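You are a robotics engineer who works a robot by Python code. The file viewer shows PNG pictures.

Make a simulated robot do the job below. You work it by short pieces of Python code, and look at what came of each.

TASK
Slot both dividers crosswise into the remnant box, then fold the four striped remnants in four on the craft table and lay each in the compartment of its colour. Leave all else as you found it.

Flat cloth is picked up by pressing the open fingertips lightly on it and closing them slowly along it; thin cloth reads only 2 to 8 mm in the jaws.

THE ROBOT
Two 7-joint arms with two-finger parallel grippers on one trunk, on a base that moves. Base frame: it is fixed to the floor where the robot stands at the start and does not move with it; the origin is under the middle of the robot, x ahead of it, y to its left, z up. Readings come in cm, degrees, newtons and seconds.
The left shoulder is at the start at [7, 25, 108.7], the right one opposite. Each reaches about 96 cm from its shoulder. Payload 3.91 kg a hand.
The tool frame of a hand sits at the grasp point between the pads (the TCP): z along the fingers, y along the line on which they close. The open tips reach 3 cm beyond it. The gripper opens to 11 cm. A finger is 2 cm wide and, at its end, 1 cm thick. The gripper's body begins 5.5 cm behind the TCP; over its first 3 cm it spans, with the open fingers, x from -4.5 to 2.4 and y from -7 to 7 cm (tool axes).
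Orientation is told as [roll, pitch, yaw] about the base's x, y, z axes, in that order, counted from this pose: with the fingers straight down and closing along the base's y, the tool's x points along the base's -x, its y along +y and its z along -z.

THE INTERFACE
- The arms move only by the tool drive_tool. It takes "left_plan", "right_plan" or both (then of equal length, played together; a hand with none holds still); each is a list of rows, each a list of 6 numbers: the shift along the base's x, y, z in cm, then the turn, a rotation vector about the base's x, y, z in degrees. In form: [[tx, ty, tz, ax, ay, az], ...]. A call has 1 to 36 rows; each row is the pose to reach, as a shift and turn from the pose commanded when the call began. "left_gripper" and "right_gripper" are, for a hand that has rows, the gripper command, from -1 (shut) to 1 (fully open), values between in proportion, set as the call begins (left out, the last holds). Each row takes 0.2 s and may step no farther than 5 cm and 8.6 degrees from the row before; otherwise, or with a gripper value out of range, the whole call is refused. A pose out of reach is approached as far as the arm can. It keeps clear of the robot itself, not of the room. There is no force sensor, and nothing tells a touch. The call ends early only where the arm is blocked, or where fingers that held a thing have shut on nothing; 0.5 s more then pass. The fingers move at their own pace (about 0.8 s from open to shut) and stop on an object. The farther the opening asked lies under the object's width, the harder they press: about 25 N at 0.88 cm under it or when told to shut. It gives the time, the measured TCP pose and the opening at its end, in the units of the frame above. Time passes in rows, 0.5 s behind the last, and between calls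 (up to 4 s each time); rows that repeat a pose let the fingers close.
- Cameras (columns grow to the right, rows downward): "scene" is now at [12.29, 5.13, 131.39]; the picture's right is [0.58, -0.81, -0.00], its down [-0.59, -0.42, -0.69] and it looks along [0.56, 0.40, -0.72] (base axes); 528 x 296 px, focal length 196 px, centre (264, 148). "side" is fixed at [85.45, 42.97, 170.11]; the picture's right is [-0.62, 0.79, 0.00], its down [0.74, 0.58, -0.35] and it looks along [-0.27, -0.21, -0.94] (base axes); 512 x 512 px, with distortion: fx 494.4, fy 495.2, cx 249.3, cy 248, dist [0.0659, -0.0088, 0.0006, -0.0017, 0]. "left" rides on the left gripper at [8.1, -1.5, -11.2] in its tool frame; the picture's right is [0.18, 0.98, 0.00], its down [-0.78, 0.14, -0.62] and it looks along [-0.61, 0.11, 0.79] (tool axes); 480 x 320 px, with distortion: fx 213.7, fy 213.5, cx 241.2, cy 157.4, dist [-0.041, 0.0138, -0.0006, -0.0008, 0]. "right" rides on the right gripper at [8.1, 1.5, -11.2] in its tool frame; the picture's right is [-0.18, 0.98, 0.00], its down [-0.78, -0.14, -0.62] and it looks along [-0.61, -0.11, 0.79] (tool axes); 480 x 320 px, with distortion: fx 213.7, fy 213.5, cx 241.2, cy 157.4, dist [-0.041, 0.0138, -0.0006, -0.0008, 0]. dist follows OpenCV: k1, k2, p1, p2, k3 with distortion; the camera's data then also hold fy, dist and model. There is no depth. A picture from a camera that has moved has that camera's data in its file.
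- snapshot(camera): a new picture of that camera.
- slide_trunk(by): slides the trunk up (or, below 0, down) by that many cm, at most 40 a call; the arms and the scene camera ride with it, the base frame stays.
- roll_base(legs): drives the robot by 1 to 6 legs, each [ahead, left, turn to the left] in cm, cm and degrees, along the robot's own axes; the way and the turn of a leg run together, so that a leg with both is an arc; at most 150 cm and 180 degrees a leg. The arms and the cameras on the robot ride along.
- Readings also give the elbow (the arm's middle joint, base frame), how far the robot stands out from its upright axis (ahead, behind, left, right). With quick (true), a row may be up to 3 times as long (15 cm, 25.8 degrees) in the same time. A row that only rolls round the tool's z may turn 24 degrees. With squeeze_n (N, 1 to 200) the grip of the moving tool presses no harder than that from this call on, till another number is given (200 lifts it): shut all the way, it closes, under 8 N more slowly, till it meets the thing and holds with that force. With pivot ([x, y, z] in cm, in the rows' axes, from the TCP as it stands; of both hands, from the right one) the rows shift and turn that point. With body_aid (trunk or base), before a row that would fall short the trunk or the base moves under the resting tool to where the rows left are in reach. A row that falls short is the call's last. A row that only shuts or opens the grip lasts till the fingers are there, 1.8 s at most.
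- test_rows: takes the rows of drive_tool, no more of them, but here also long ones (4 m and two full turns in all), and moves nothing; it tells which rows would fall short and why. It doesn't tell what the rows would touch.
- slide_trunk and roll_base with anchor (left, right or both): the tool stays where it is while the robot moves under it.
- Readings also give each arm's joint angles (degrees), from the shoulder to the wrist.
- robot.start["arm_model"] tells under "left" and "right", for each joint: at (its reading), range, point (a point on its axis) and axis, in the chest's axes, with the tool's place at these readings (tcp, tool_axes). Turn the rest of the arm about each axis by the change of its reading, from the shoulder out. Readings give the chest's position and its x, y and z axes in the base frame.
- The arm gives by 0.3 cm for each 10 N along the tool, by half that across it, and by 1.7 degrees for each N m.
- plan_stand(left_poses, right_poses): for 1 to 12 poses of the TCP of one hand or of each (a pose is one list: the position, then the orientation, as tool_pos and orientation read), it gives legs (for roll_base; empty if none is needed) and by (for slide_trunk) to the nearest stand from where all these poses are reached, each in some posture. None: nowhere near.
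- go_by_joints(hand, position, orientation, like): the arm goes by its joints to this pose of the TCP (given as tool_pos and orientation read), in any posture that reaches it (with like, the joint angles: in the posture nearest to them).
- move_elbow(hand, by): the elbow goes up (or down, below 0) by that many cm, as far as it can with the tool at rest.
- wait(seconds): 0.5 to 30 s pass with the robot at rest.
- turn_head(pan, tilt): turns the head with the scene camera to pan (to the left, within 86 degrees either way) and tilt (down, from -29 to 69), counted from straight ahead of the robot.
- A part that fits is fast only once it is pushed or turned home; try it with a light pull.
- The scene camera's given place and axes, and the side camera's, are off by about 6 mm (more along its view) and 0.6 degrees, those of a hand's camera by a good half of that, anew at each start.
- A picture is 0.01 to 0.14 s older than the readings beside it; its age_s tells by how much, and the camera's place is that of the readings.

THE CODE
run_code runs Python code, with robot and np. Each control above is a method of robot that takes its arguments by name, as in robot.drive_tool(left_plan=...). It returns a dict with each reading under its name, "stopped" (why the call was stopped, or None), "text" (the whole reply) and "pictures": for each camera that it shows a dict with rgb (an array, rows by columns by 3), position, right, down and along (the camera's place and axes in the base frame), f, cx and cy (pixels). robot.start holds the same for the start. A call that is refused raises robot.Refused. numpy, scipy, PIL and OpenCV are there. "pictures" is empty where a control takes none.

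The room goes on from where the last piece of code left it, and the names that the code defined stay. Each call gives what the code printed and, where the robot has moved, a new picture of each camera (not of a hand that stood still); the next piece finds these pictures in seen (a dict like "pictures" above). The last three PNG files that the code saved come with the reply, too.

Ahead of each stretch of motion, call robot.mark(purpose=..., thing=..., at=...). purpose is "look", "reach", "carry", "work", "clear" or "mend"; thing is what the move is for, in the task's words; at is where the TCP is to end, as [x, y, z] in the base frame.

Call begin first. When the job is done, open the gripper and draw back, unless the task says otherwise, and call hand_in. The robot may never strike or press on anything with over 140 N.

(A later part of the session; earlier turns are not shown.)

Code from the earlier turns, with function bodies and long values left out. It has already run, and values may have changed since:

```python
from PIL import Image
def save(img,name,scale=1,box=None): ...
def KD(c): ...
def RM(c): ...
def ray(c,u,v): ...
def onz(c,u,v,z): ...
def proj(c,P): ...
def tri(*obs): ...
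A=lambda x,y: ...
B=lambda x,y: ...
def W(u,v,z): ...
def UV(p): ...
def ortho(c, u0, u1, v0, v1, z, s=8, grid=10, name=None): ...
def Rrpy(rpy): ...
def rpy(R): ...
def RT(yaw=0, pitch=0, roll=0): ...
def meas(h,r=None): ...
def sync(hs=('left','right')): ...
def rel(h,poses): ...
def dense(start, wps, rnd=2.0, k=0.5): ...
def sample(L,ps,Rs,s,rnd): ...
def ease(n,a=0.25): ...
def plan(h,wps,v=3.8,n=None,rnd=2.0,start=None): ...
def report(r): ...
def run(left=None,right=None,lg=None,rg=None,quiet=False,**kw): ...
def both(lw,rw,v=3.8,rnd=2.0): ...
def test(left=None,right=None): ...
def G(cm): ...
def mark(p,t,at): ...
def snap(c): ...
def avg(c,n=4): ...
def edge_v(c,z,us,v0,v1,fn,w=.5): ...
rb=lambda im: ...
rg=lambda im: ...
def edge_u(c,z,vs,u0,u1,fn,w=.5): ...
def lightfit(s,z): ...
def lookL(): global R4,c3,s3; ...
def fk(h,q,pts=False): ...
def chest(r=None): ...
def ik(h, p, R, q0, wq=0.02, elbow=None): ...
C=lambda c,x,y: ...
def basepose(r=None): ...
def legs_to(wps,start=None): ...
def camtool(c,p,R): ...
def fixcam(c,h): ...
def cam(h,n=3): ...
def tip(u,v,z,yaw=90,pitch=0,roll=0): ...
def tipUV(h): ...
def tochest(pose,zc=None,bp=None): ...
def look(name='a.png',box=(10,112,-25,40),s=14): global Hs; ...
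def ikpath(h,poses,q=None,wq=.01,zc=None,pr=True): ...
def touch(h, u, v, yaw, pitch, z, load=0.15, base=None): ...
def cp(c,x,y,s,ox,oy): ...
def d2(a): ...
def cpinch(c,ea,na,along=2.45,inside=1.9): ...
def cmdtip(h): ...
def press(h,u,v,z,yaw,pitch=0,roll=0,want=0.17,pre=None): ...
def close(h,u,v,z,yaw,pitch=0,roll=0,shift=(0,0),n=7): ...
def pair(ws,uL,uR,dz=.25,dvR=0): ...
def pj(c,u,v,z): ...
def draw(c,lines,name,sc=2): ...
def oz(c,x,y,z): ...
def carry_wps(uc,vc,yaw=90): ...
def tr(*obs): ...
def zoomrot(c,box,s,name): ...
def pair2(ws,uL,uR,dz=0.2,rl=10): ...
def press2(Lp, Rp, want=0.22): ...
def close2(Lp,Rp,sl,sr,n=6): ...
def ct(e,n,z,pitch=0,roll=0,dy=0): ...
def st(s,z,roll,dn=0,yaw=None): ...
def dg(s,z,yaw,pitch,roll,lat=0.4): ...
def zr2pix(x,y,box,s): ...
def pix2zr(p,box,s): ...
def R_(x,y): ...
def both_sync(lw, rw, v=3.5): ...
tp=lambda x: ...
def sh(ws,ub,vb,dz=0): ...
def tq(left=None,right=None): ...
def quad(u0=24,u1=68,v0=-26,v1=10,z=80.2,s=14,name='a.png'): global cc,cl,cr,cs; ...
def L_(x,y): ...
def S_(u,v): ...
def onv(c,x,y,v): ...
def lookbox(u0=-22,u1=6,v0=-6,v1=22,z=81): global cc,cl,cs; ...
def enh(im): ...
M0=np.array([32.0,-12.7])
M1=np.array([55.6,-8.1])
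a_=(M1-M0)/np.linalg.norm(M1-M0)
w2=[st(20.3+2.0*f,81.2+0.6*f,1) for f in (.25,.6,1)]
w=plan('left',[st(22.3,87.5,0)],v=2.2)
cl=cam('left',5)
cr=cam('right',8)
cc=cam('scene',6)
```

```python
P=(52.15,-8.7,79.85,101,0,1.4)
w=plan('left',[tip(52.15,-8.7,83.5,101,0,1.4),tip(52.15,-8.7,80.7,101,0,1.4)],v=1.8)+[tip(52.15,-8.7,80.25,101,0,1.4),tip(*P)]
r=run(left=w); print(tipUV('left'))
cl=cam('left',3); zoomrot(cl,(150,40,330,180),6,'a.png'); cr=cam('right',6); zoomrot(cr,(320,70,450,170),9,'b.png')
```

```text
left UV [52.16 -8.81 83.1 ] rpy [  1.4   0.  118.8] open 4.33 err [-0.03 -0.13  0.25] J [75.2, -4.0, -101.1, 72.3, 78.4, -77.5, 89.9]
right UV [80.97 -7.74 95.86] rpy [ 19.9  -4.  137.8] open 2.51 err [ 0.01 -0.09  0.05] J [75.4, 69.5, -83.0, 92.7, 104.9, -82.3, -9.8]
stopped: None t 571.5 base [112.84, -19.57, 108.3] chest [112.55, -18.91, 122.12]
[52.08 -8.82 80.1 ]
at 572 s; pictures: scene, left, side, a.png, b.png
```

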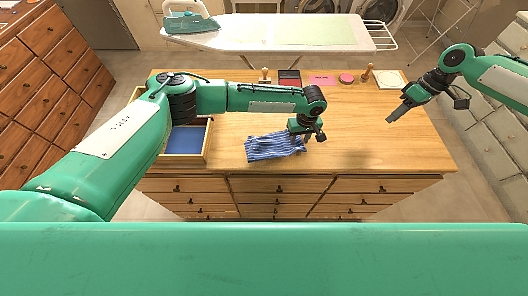

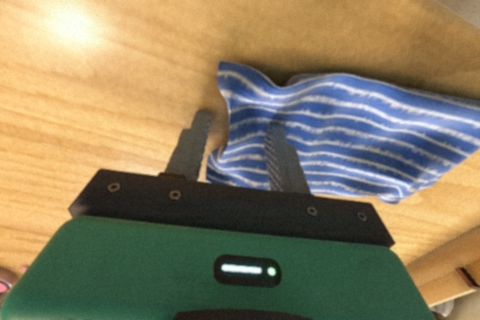

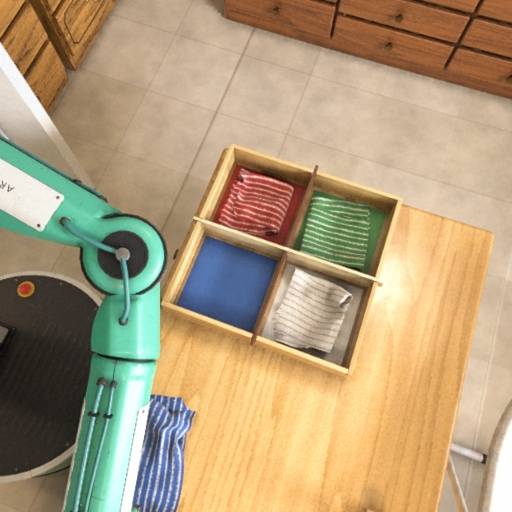

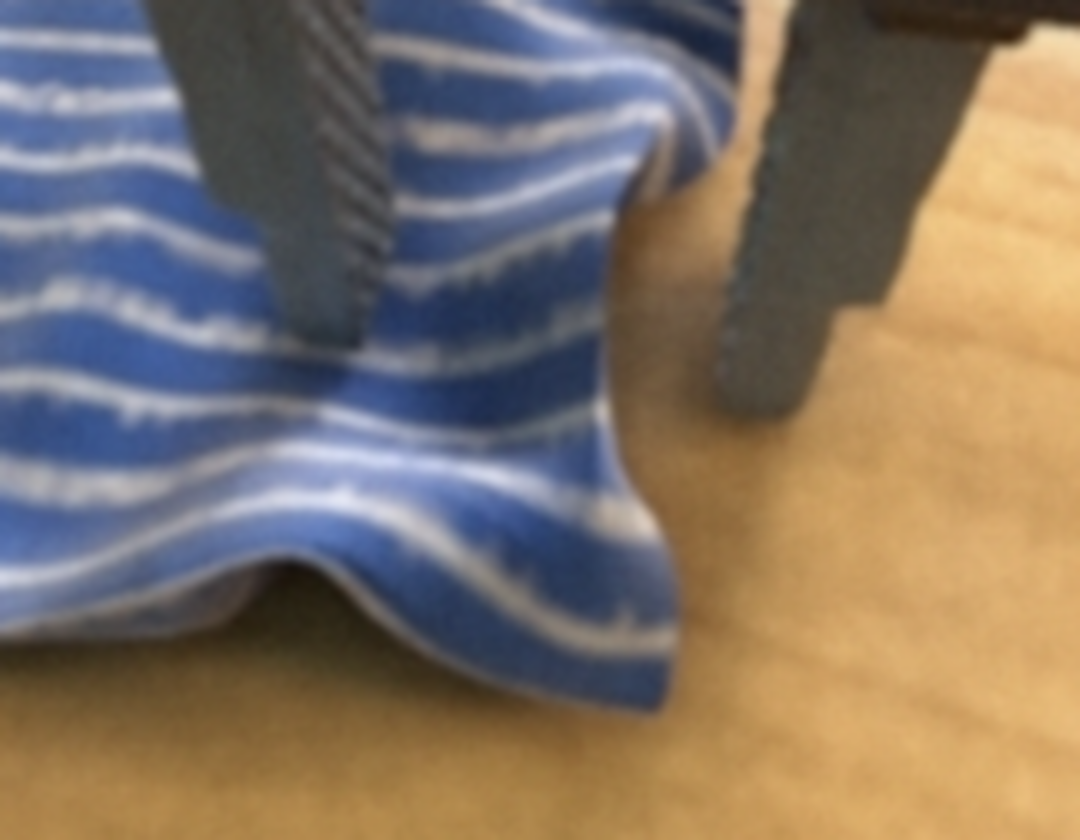

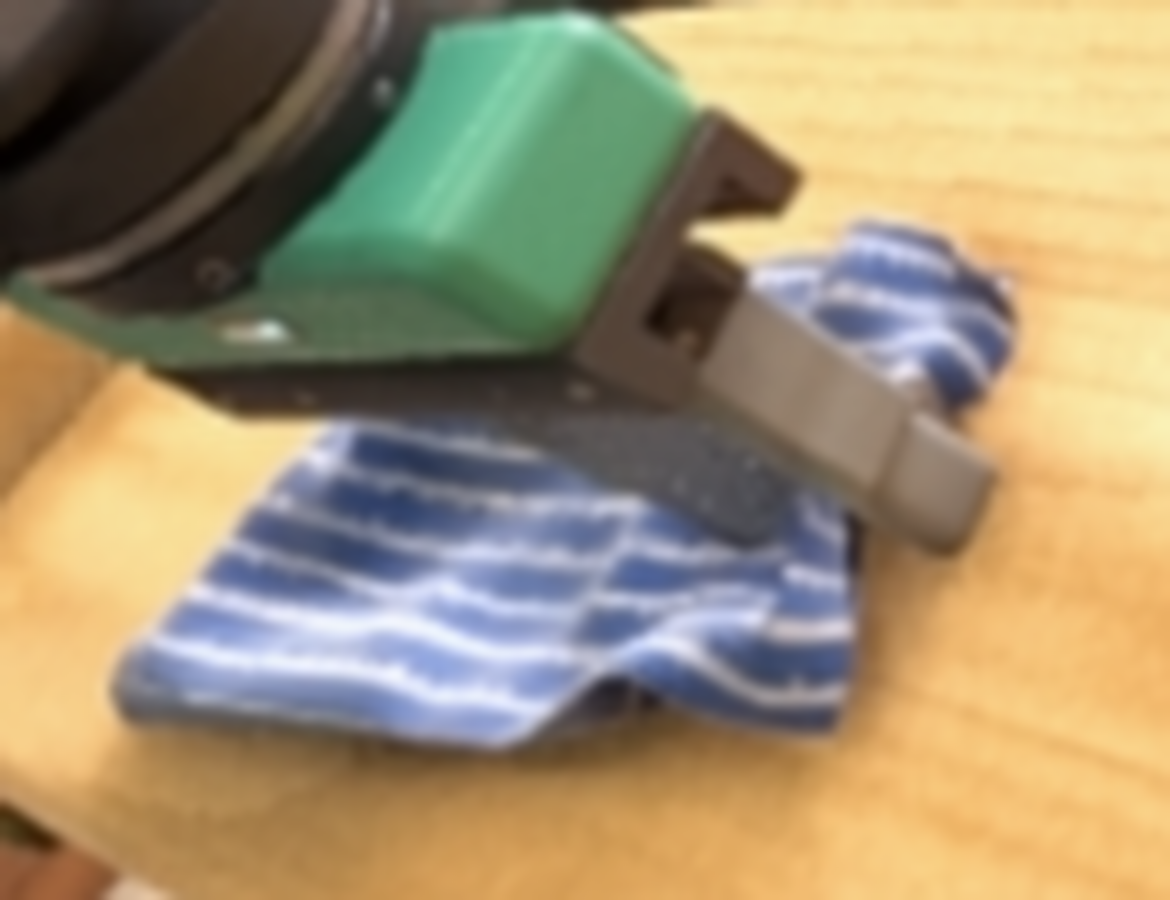

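```python
r=close('left',52.15,-8.7,79.82,101,0,1.4,shift=(-1.9,-0.37),n=7)
print(tipUV('left'),(tipUV('left')[:2]-M0)@a_)
cl=cam('left',3); zoomrot(cl,(130,20,370,180),4,'c.png')
if r['left_opening']<0.9:
    w=plan('left',[st(19.0,83,0),st(17.4,86.8,-10)],v=2.2)
    r=run(left=w)
cl=cam('left',3); cr=cam('right',4); zoomrot(cl,(130,20,370,180),5,'a.png'); zoomrot(cr,(320,70,460,180),8,'b.png')
```

```text
left opening 1.63 0.48
[50.28 -9.19 80.15] 18.612289544740733
left UV [48.56 -9.56 89.89] rpy [ -9.9   0.  118.6] open 0.24 err [ 0.02 -0.09  0.14] J [78.3, 8.4, -95.6, 89.8, 77.5, -72.8, 93.5]
right UV [80.99 -7.72 95.83] rpy [ 20.   -4.  137.8] open 2.51 err [ 0.02 -0.06  0.02] J [75.4, 69.5, -83.0, 92.7, 104.9, -82.3, -9.9]
stopped: None t 575.6 base [112.84, -19.57, 108.3] chest [112.5, -18.92, 122.12]
at 576 s; pictures: scene, left, side, c.png, a.png, b.png
```

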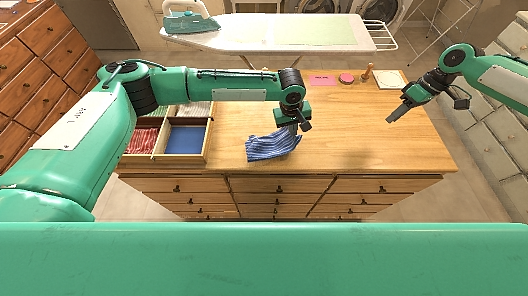

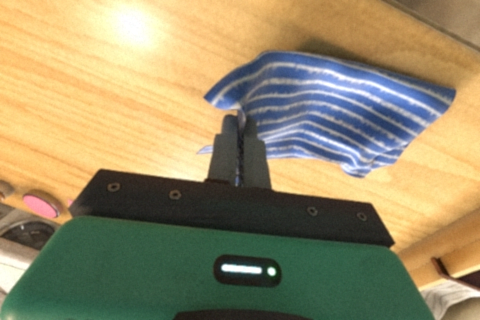

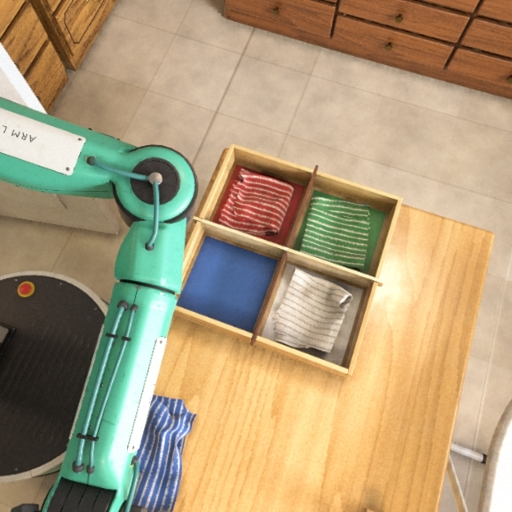

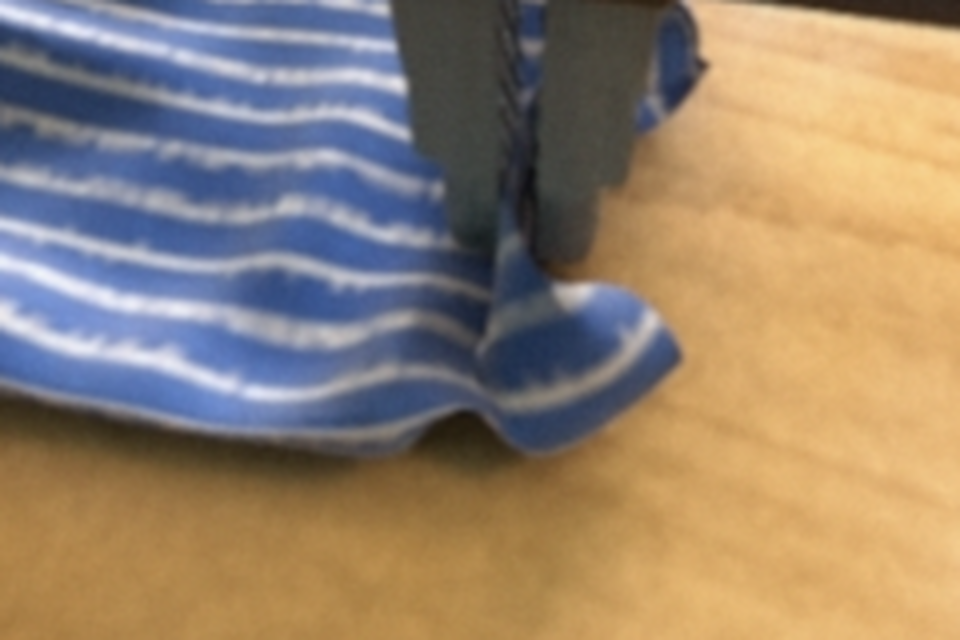

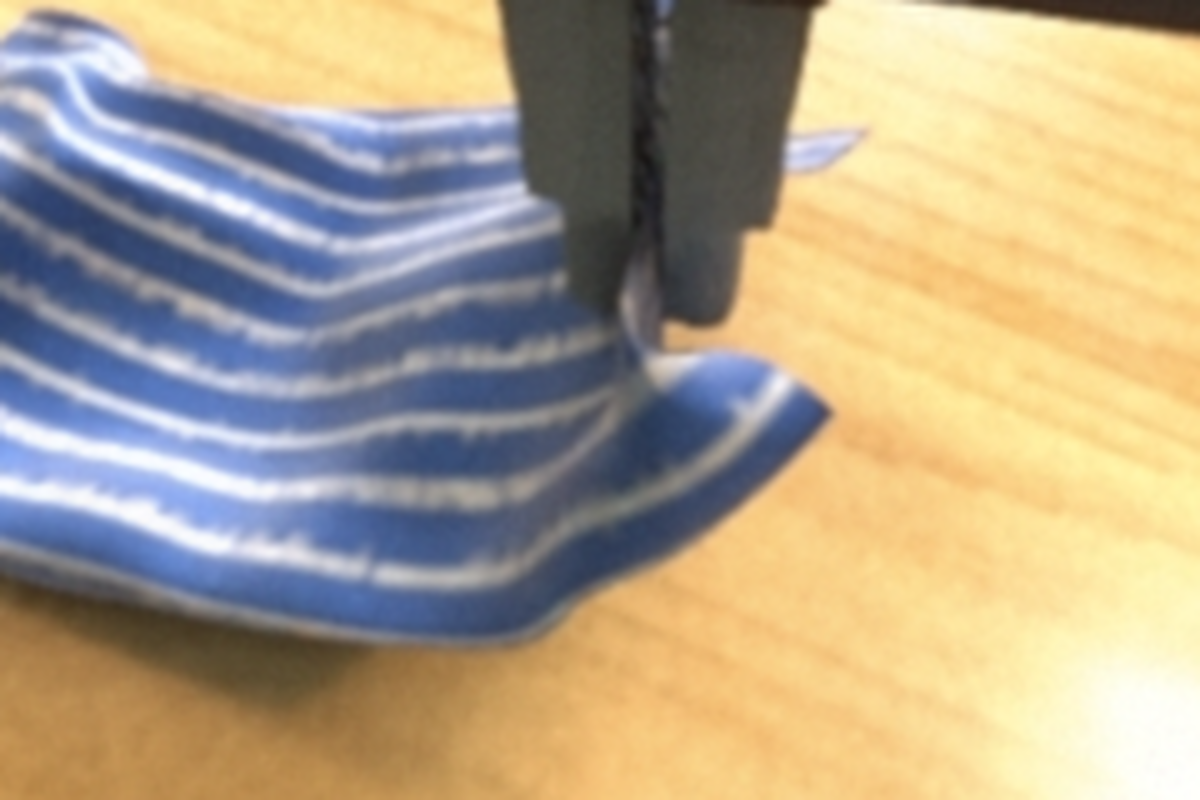

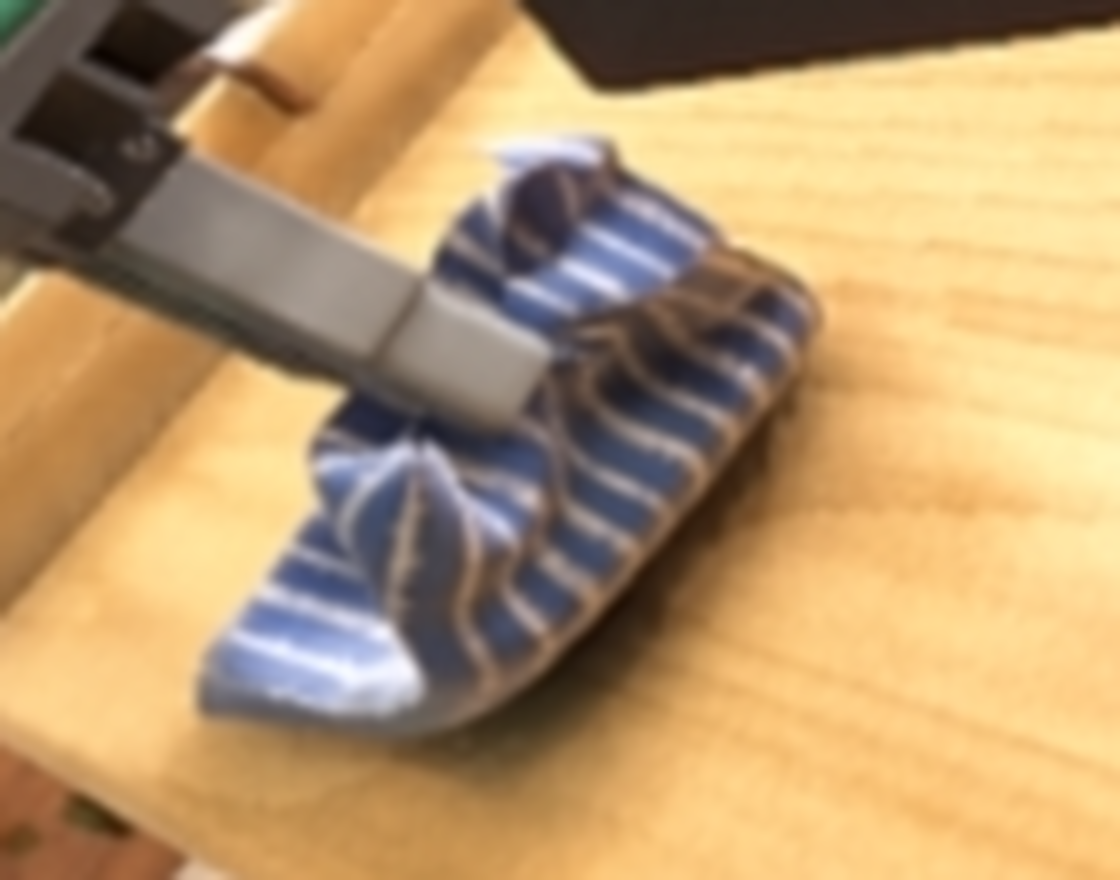

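```python
mark('work','blue remnant',st(3.3,82.9,-42)[0])
w=plan('left',[st(12.7,88.4,-20),st(8.2,87,-30),st(5.6,84.9,-36)],v=2.4)
t=test(left=w+[st(3.3,82.9,-42),st(-0.3,82.9,-42)])
if 'every row' in t['text']:
    r=run(left=w)
    quad(22,56,-26,2,80.3,16)
    zoomrot(cl,(60,0,400,220),3.2,'b.png'); zoomrot(cr,(340,80,470,180),8,'c.png')
```

```text
every row is in reach
left UV [ 35.68 -12.1   87.45] rpy [-36.1   0.2 118.9] open 0.24 err [-0.04 -0.15  0.12] J [66.6, 37.9, -91.5, 110.4, 70.9, -45.9, 83.5]
right UV [80.97 -7.71 95.83] rpy [ 20.   -4.  137.8] open 2.51 err [-0.   -0.06  0.02] J [75.4, 69.5, -83.0, 92.5, 105.0, -82.3, -10.0]
stopped: None t 577.7 base [112.85, -19.57, 108.3] chest [112.41, -18.96, 122.05]
at 578 s; pictures: scene, left, side, a.png, b.png, c.png
```

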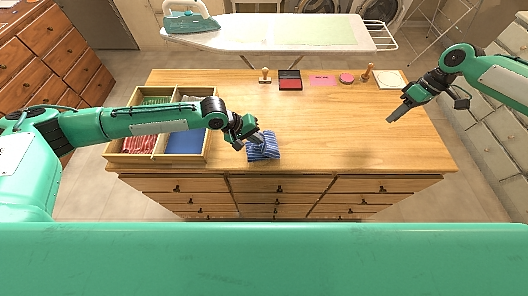

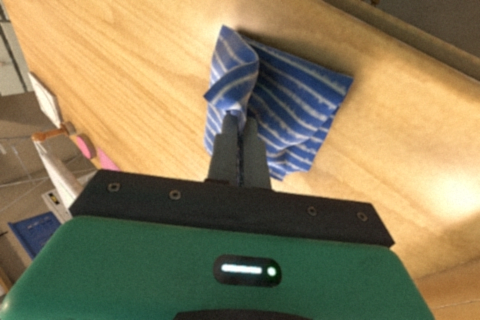

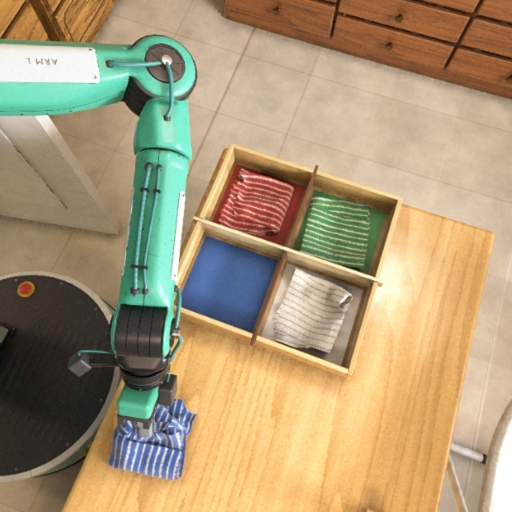

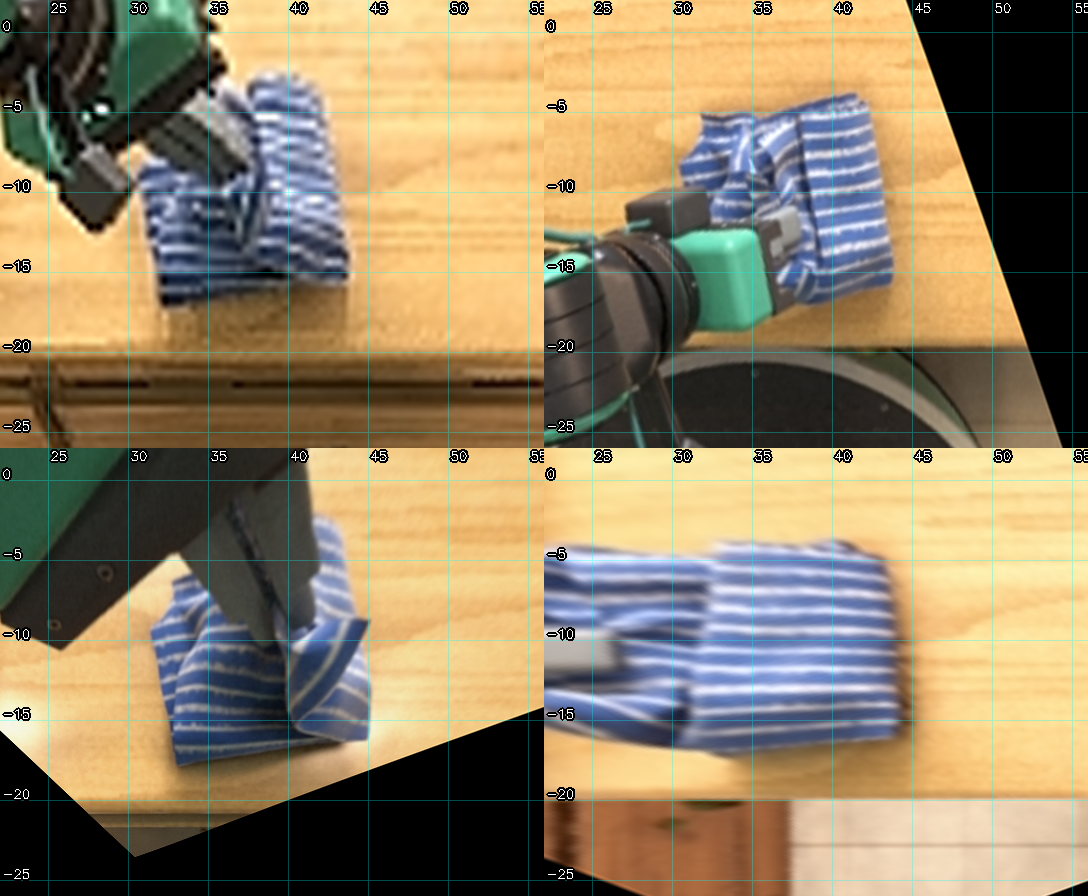

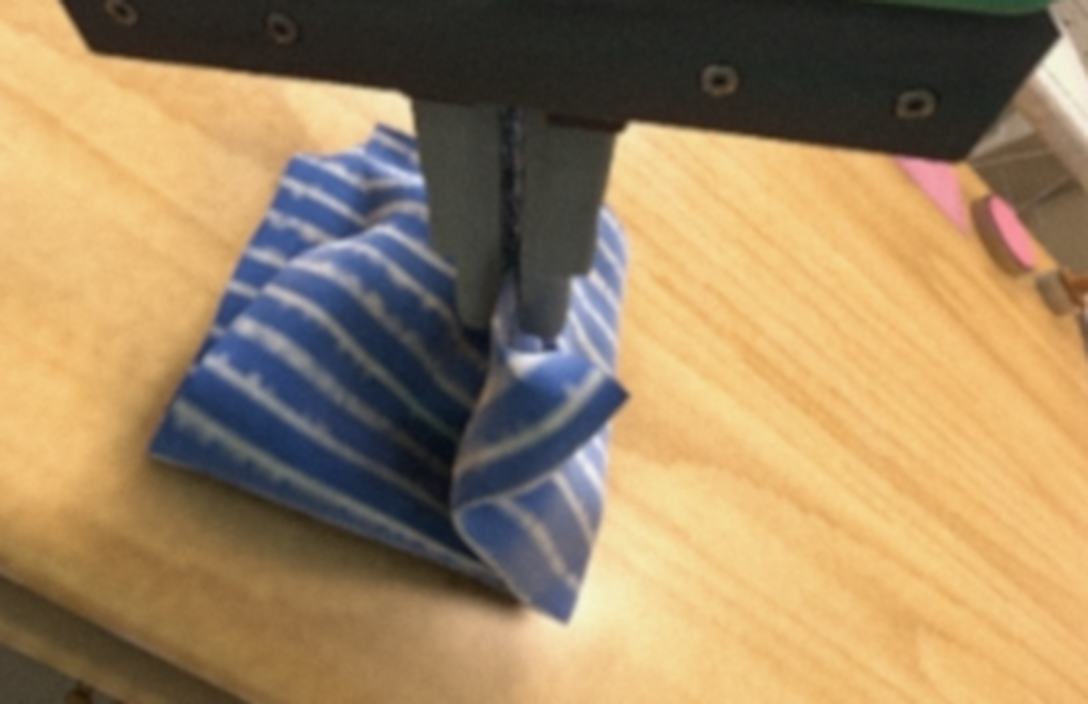

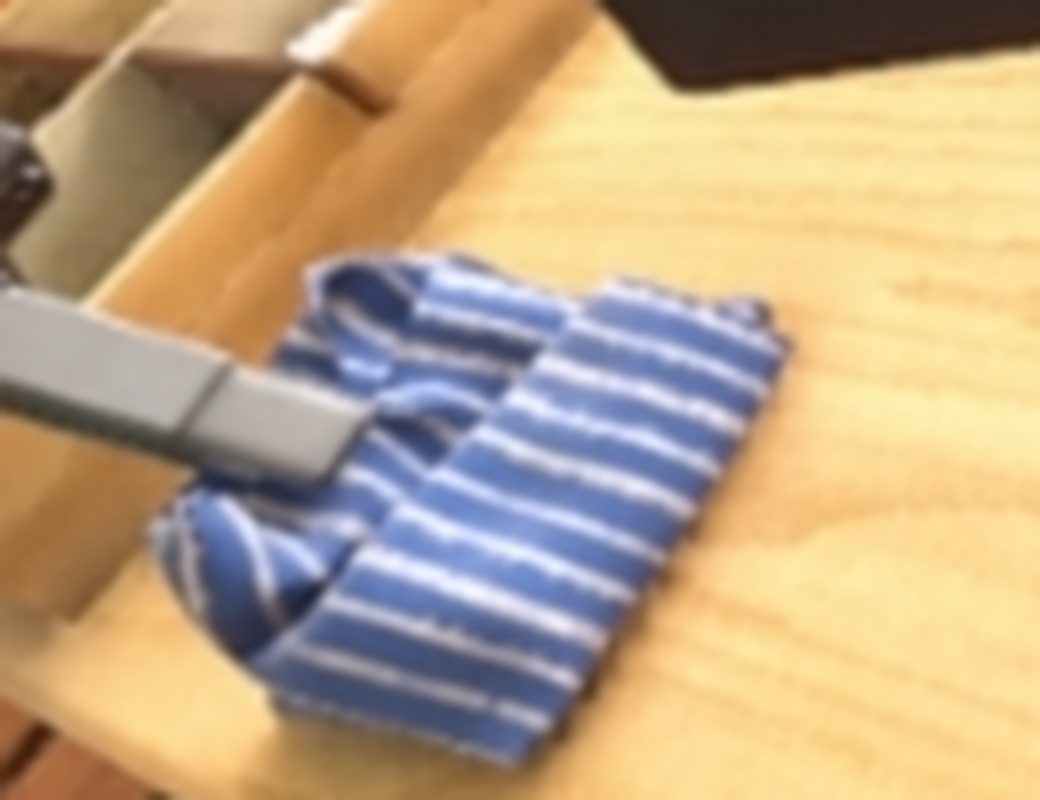

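```python
w=plan('left',[st(4.0,84.0,-40),st(3.0,83.1,-42)],v=1.2)
r=run(left=w)
quad(22,56,-26,2,80.3,16)
zoomrot(cl,(60,0,400,220),3.2,'b.png'); zoomrot(cr,(340,80,470,180),8,'c.png')
```

```text
left UV [ 32.86 -12.57  85.5 ] rpy [-42.2   0.  118.9] open 0.24 err [-0.09 -0.09  0.17] J [63.0, 43.3, -92.0, 110.6, 73.5, -36.6, 75.6]
right UV [80.94 -7.71 95.85] rpy [ 20.   -4.  137.8] open 2.51 err [-0.03 -0.07  0.04] J [75.4, 69.5, -83.0, 92.5, 105.0, -82.3, -10.0]
stopped: None t 579.0 base [112.84, -19.57, 108.3] chest [112.39, -18.97, 122.08]
at 579 s; pictures: scene, left, side, a.png, b.png, c.png
```

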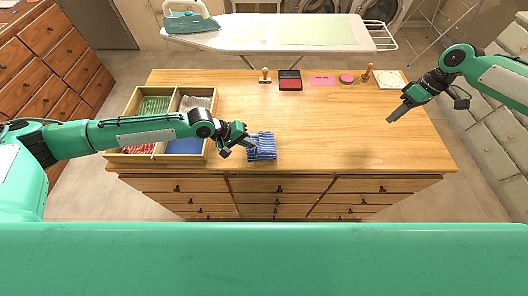

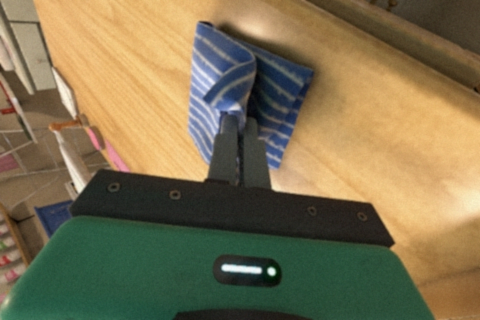

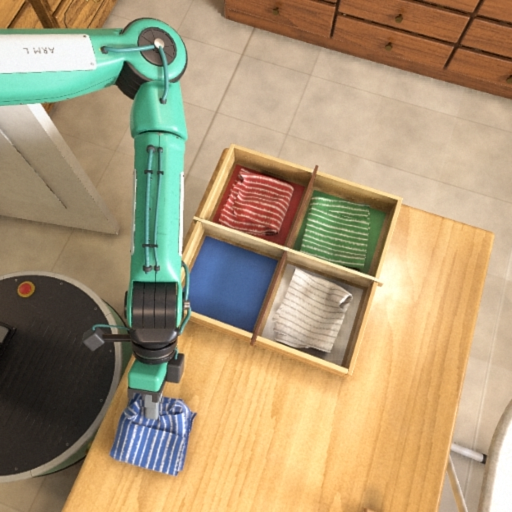

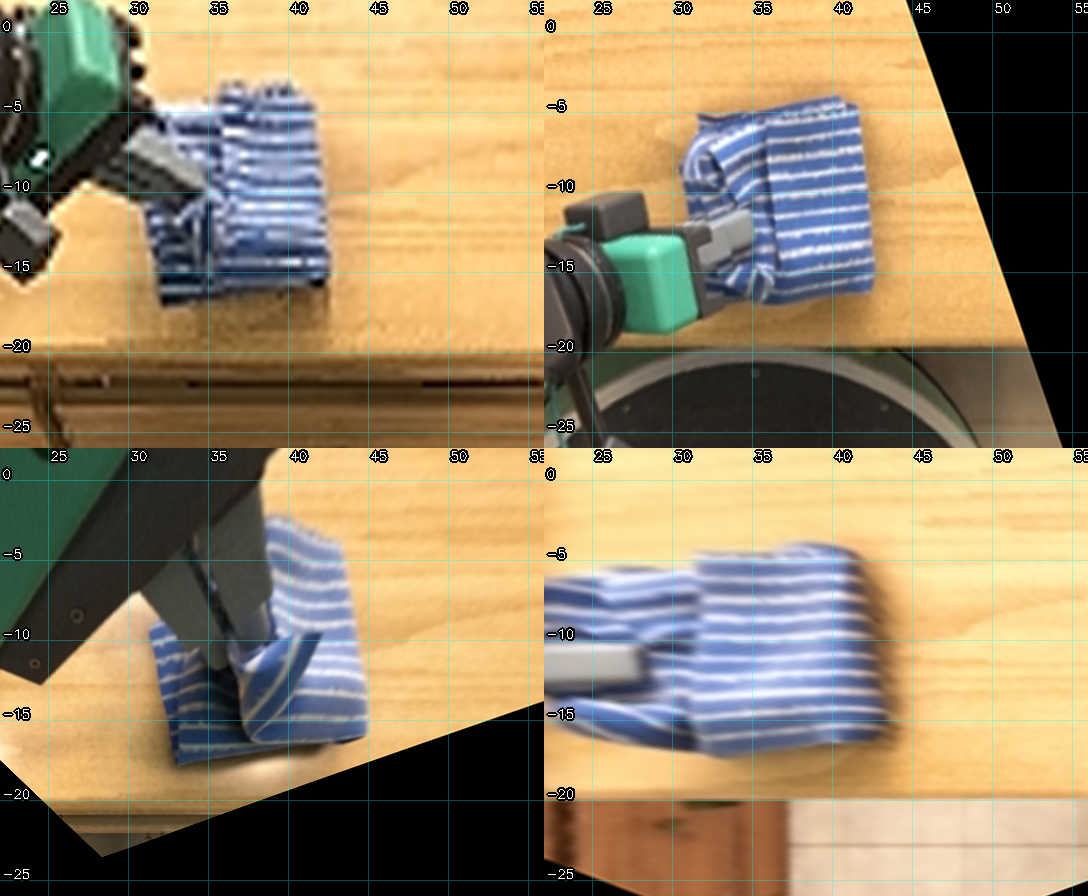

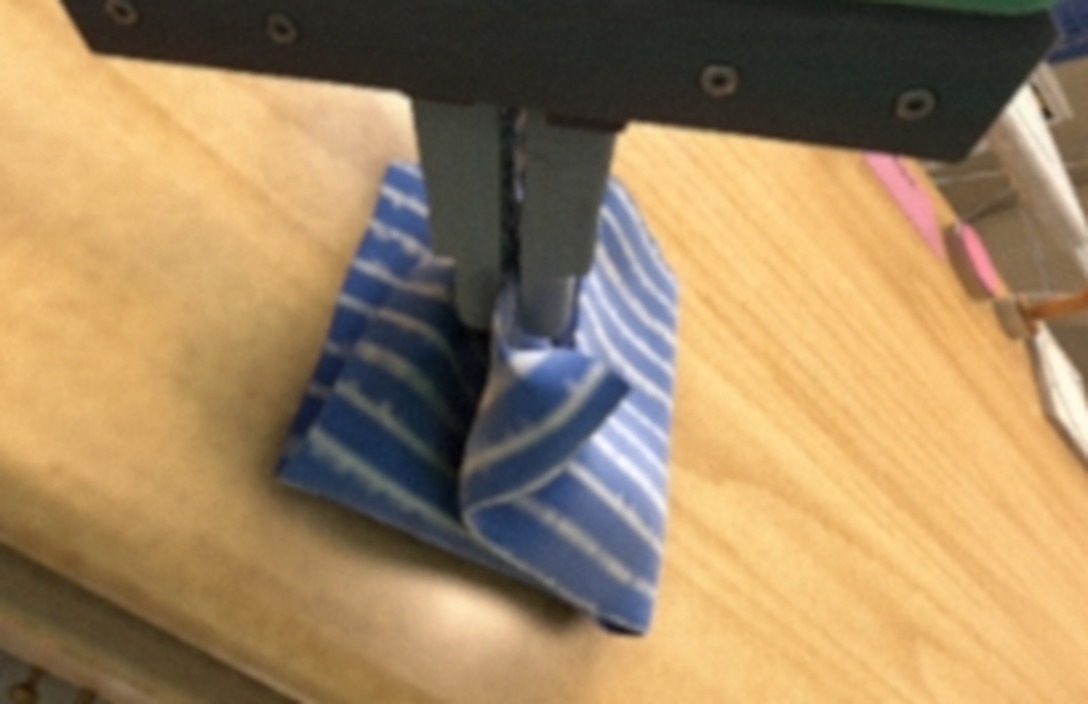

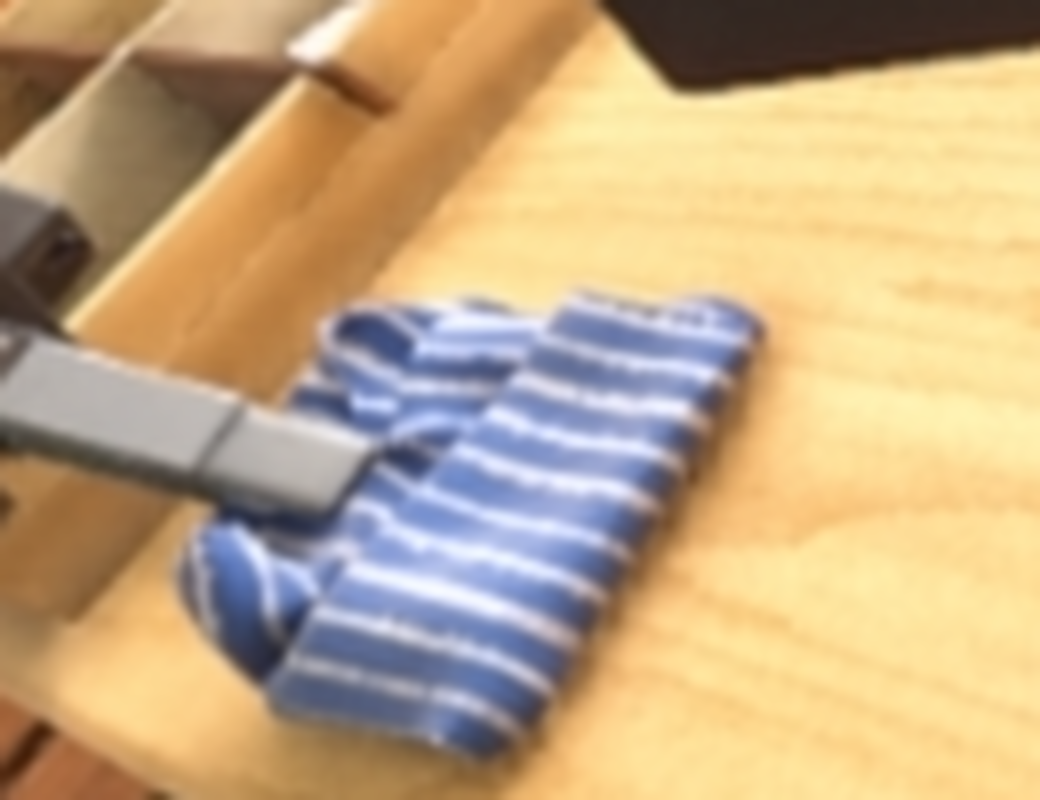

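```python
w2=[st(3.0,83.0,-42),st(2.7,82.9,-42),st(1.6,82.8,-42),st(0.3,82.8,-42)]+plan('left',[st(-0.8,83.8,-40),st(-0.5,88.5,-25)],v=2.2,start=st(0.3,82.8,-42))
t=test(left=w2)
if 'every row' in t['text']:
    mark('clear','blue remnant',st(-0.5,88.5,-25)[0])
    r=run(left=w2,lg=G(2.8))
    quad(22,56,-26,2,80.6,16)
    zoomrot(cl,(120,0,360,170),4.5,'b.png'); zoomrot(cr,(340,80,470,180),8,'c.png')
```

```text
every row is in reach
left UV [ 30.24 -13.18  91.33] rpy [-25.1  -0.1 118.8] open 2.86 err [ 0.02 -0.15  0.11] J [74.5, 42.5, -93.0, 116.1, 75.5, -57.9, 85.0]
right UV [80.96 -7.72 95.84] rpy [ 20.   -4.  137.8] open 2.51 err [-0.01 -0.07  0.03] J [75.4, 69.5, -83.0, 92.5, 105.0, -82.3, -10.0]
stopped: None t 581.9 base [112.84, -19.57, 108.3] chest [112.41, -18.96, 122.06]
at 582 s; pictures: scene, left, side, a.png, b.png, c.png
```

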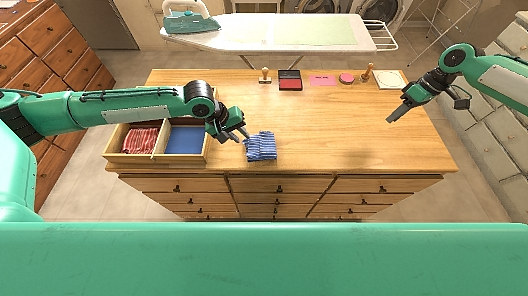

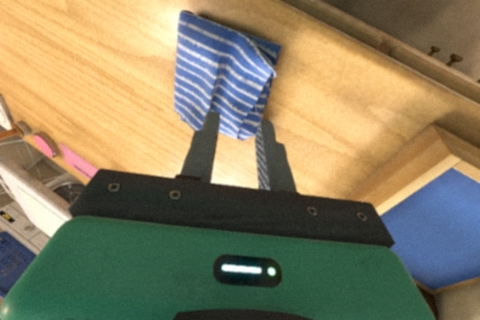

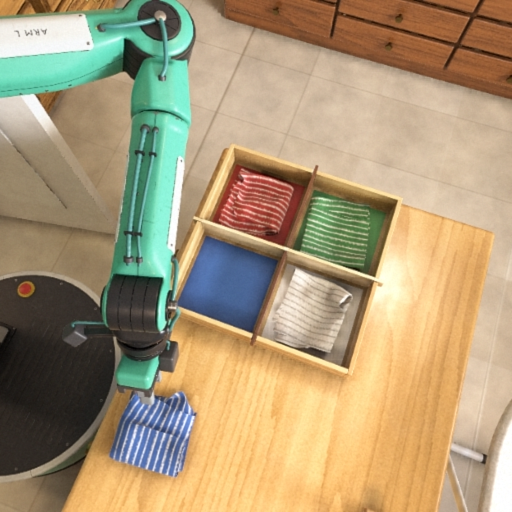

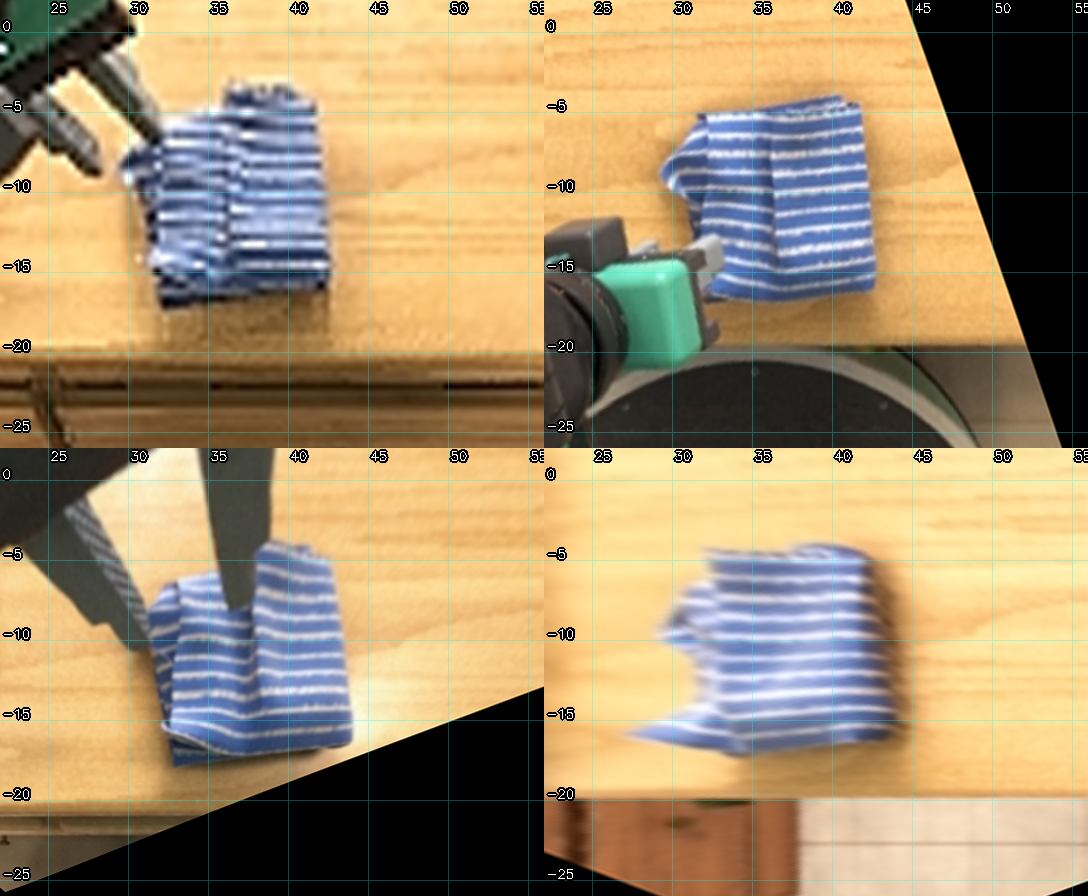

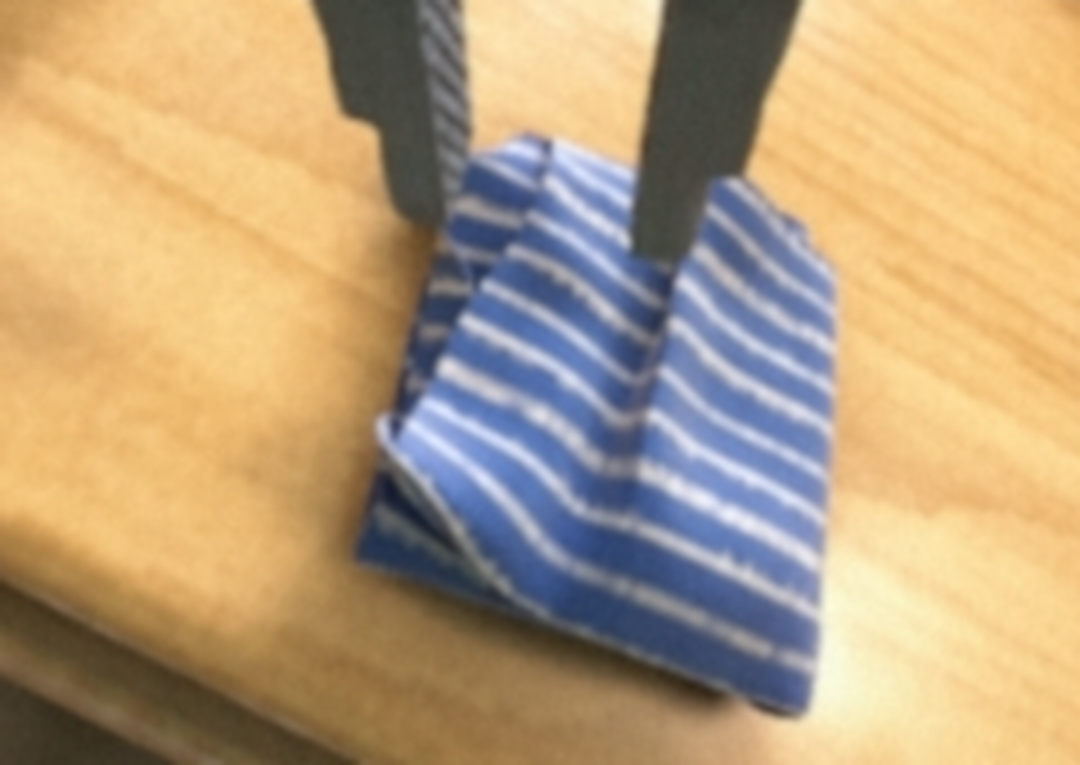

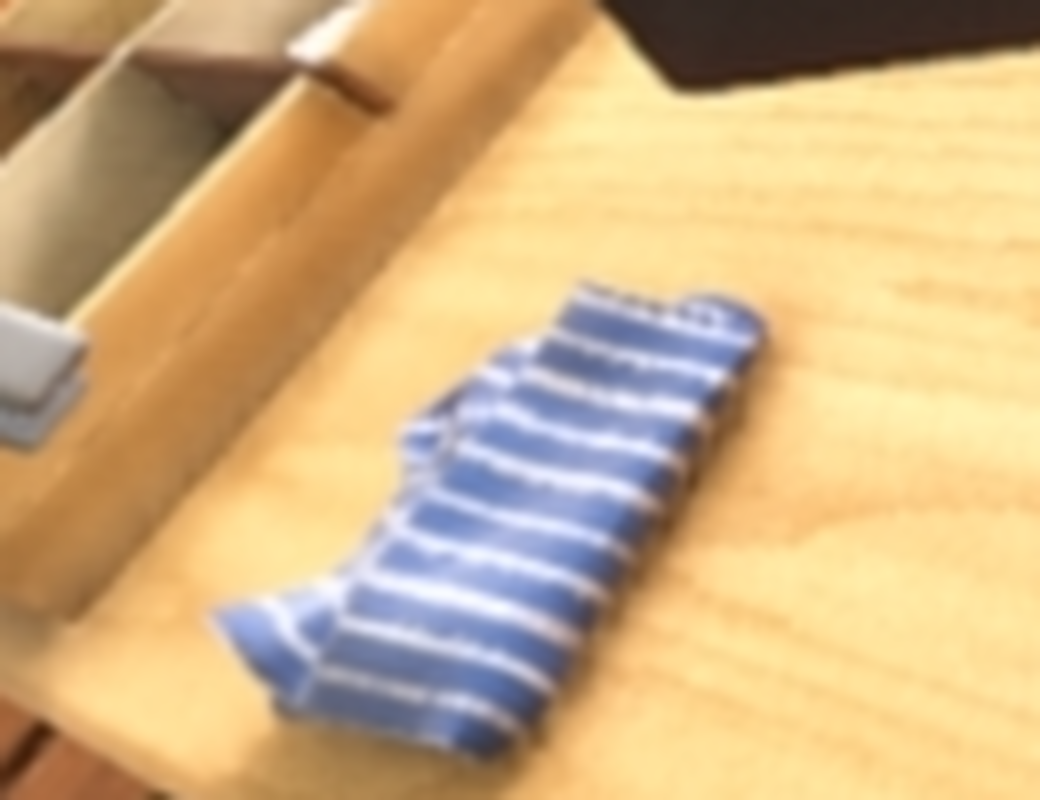

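```python
w=plan('left',[tip(35.5,-5,87.5,95,0,-8),tip(37.4,-2.9,83.8,94,0,0),tip(37.4,-2.9,80.6,94,0,0)],v=2.6)+[tip(37.4,-3.0,80.2,94,0,0),tip(37.4,-3.3,80.05,94,0,0)]
w2=plan('left',[tip(38.0,-11.0,80.05,89,0,0)],v=1.3,start=w[-1])
t=test(left=w+w2)
if 'every row' in t['text']:
    mark('reach','blue remnant',w[-1][0])
    r=run(left=w,lg=G(5.2),quiet=True); print(tipUV('left'))
    cl=cam('left',2); zoomrot(cl,(60,0,400,220),3.2,'c.png')
    if abs(tipUV('left')[2]-80.1)<0.3:
        mark('carry','blue remnant',w2[-1][0])
        r=run(left=w2); print(tipUV('left'))
        quad(22,56,-30,-2,80.6,16)
        zoomrot(cl,(60,0,400,220),3.2,'b.png')
```

```text
every row is in reach
[37.43 -3.39 80.09]
left UV [ 37.95 -11.07  83.11] rpy [ -0.   -0.1 106.9] open 5.26 err [-0.02 -0.08  0.06] J [76.9, 17.1, -103.4, 95.3, 75.1, -74.2, 80.6]
right UV [80.96 -7.72 95.85] rpy [ 20.   -4.  137.8] open 2.51 err [-0.01 -0.07  0.04] J [75.4, 69.5, -83.0, 92.6, 104.9, -82.3, -9.9]
stopped: None t 586.3 base [112.84, -19.57, 108.3] chest [112.47, -18.92, 122.08]
[ 37.95 -11.07  80.11]
at 586 s; pictures: scene, left, side, c.png, a.png, b.png
```

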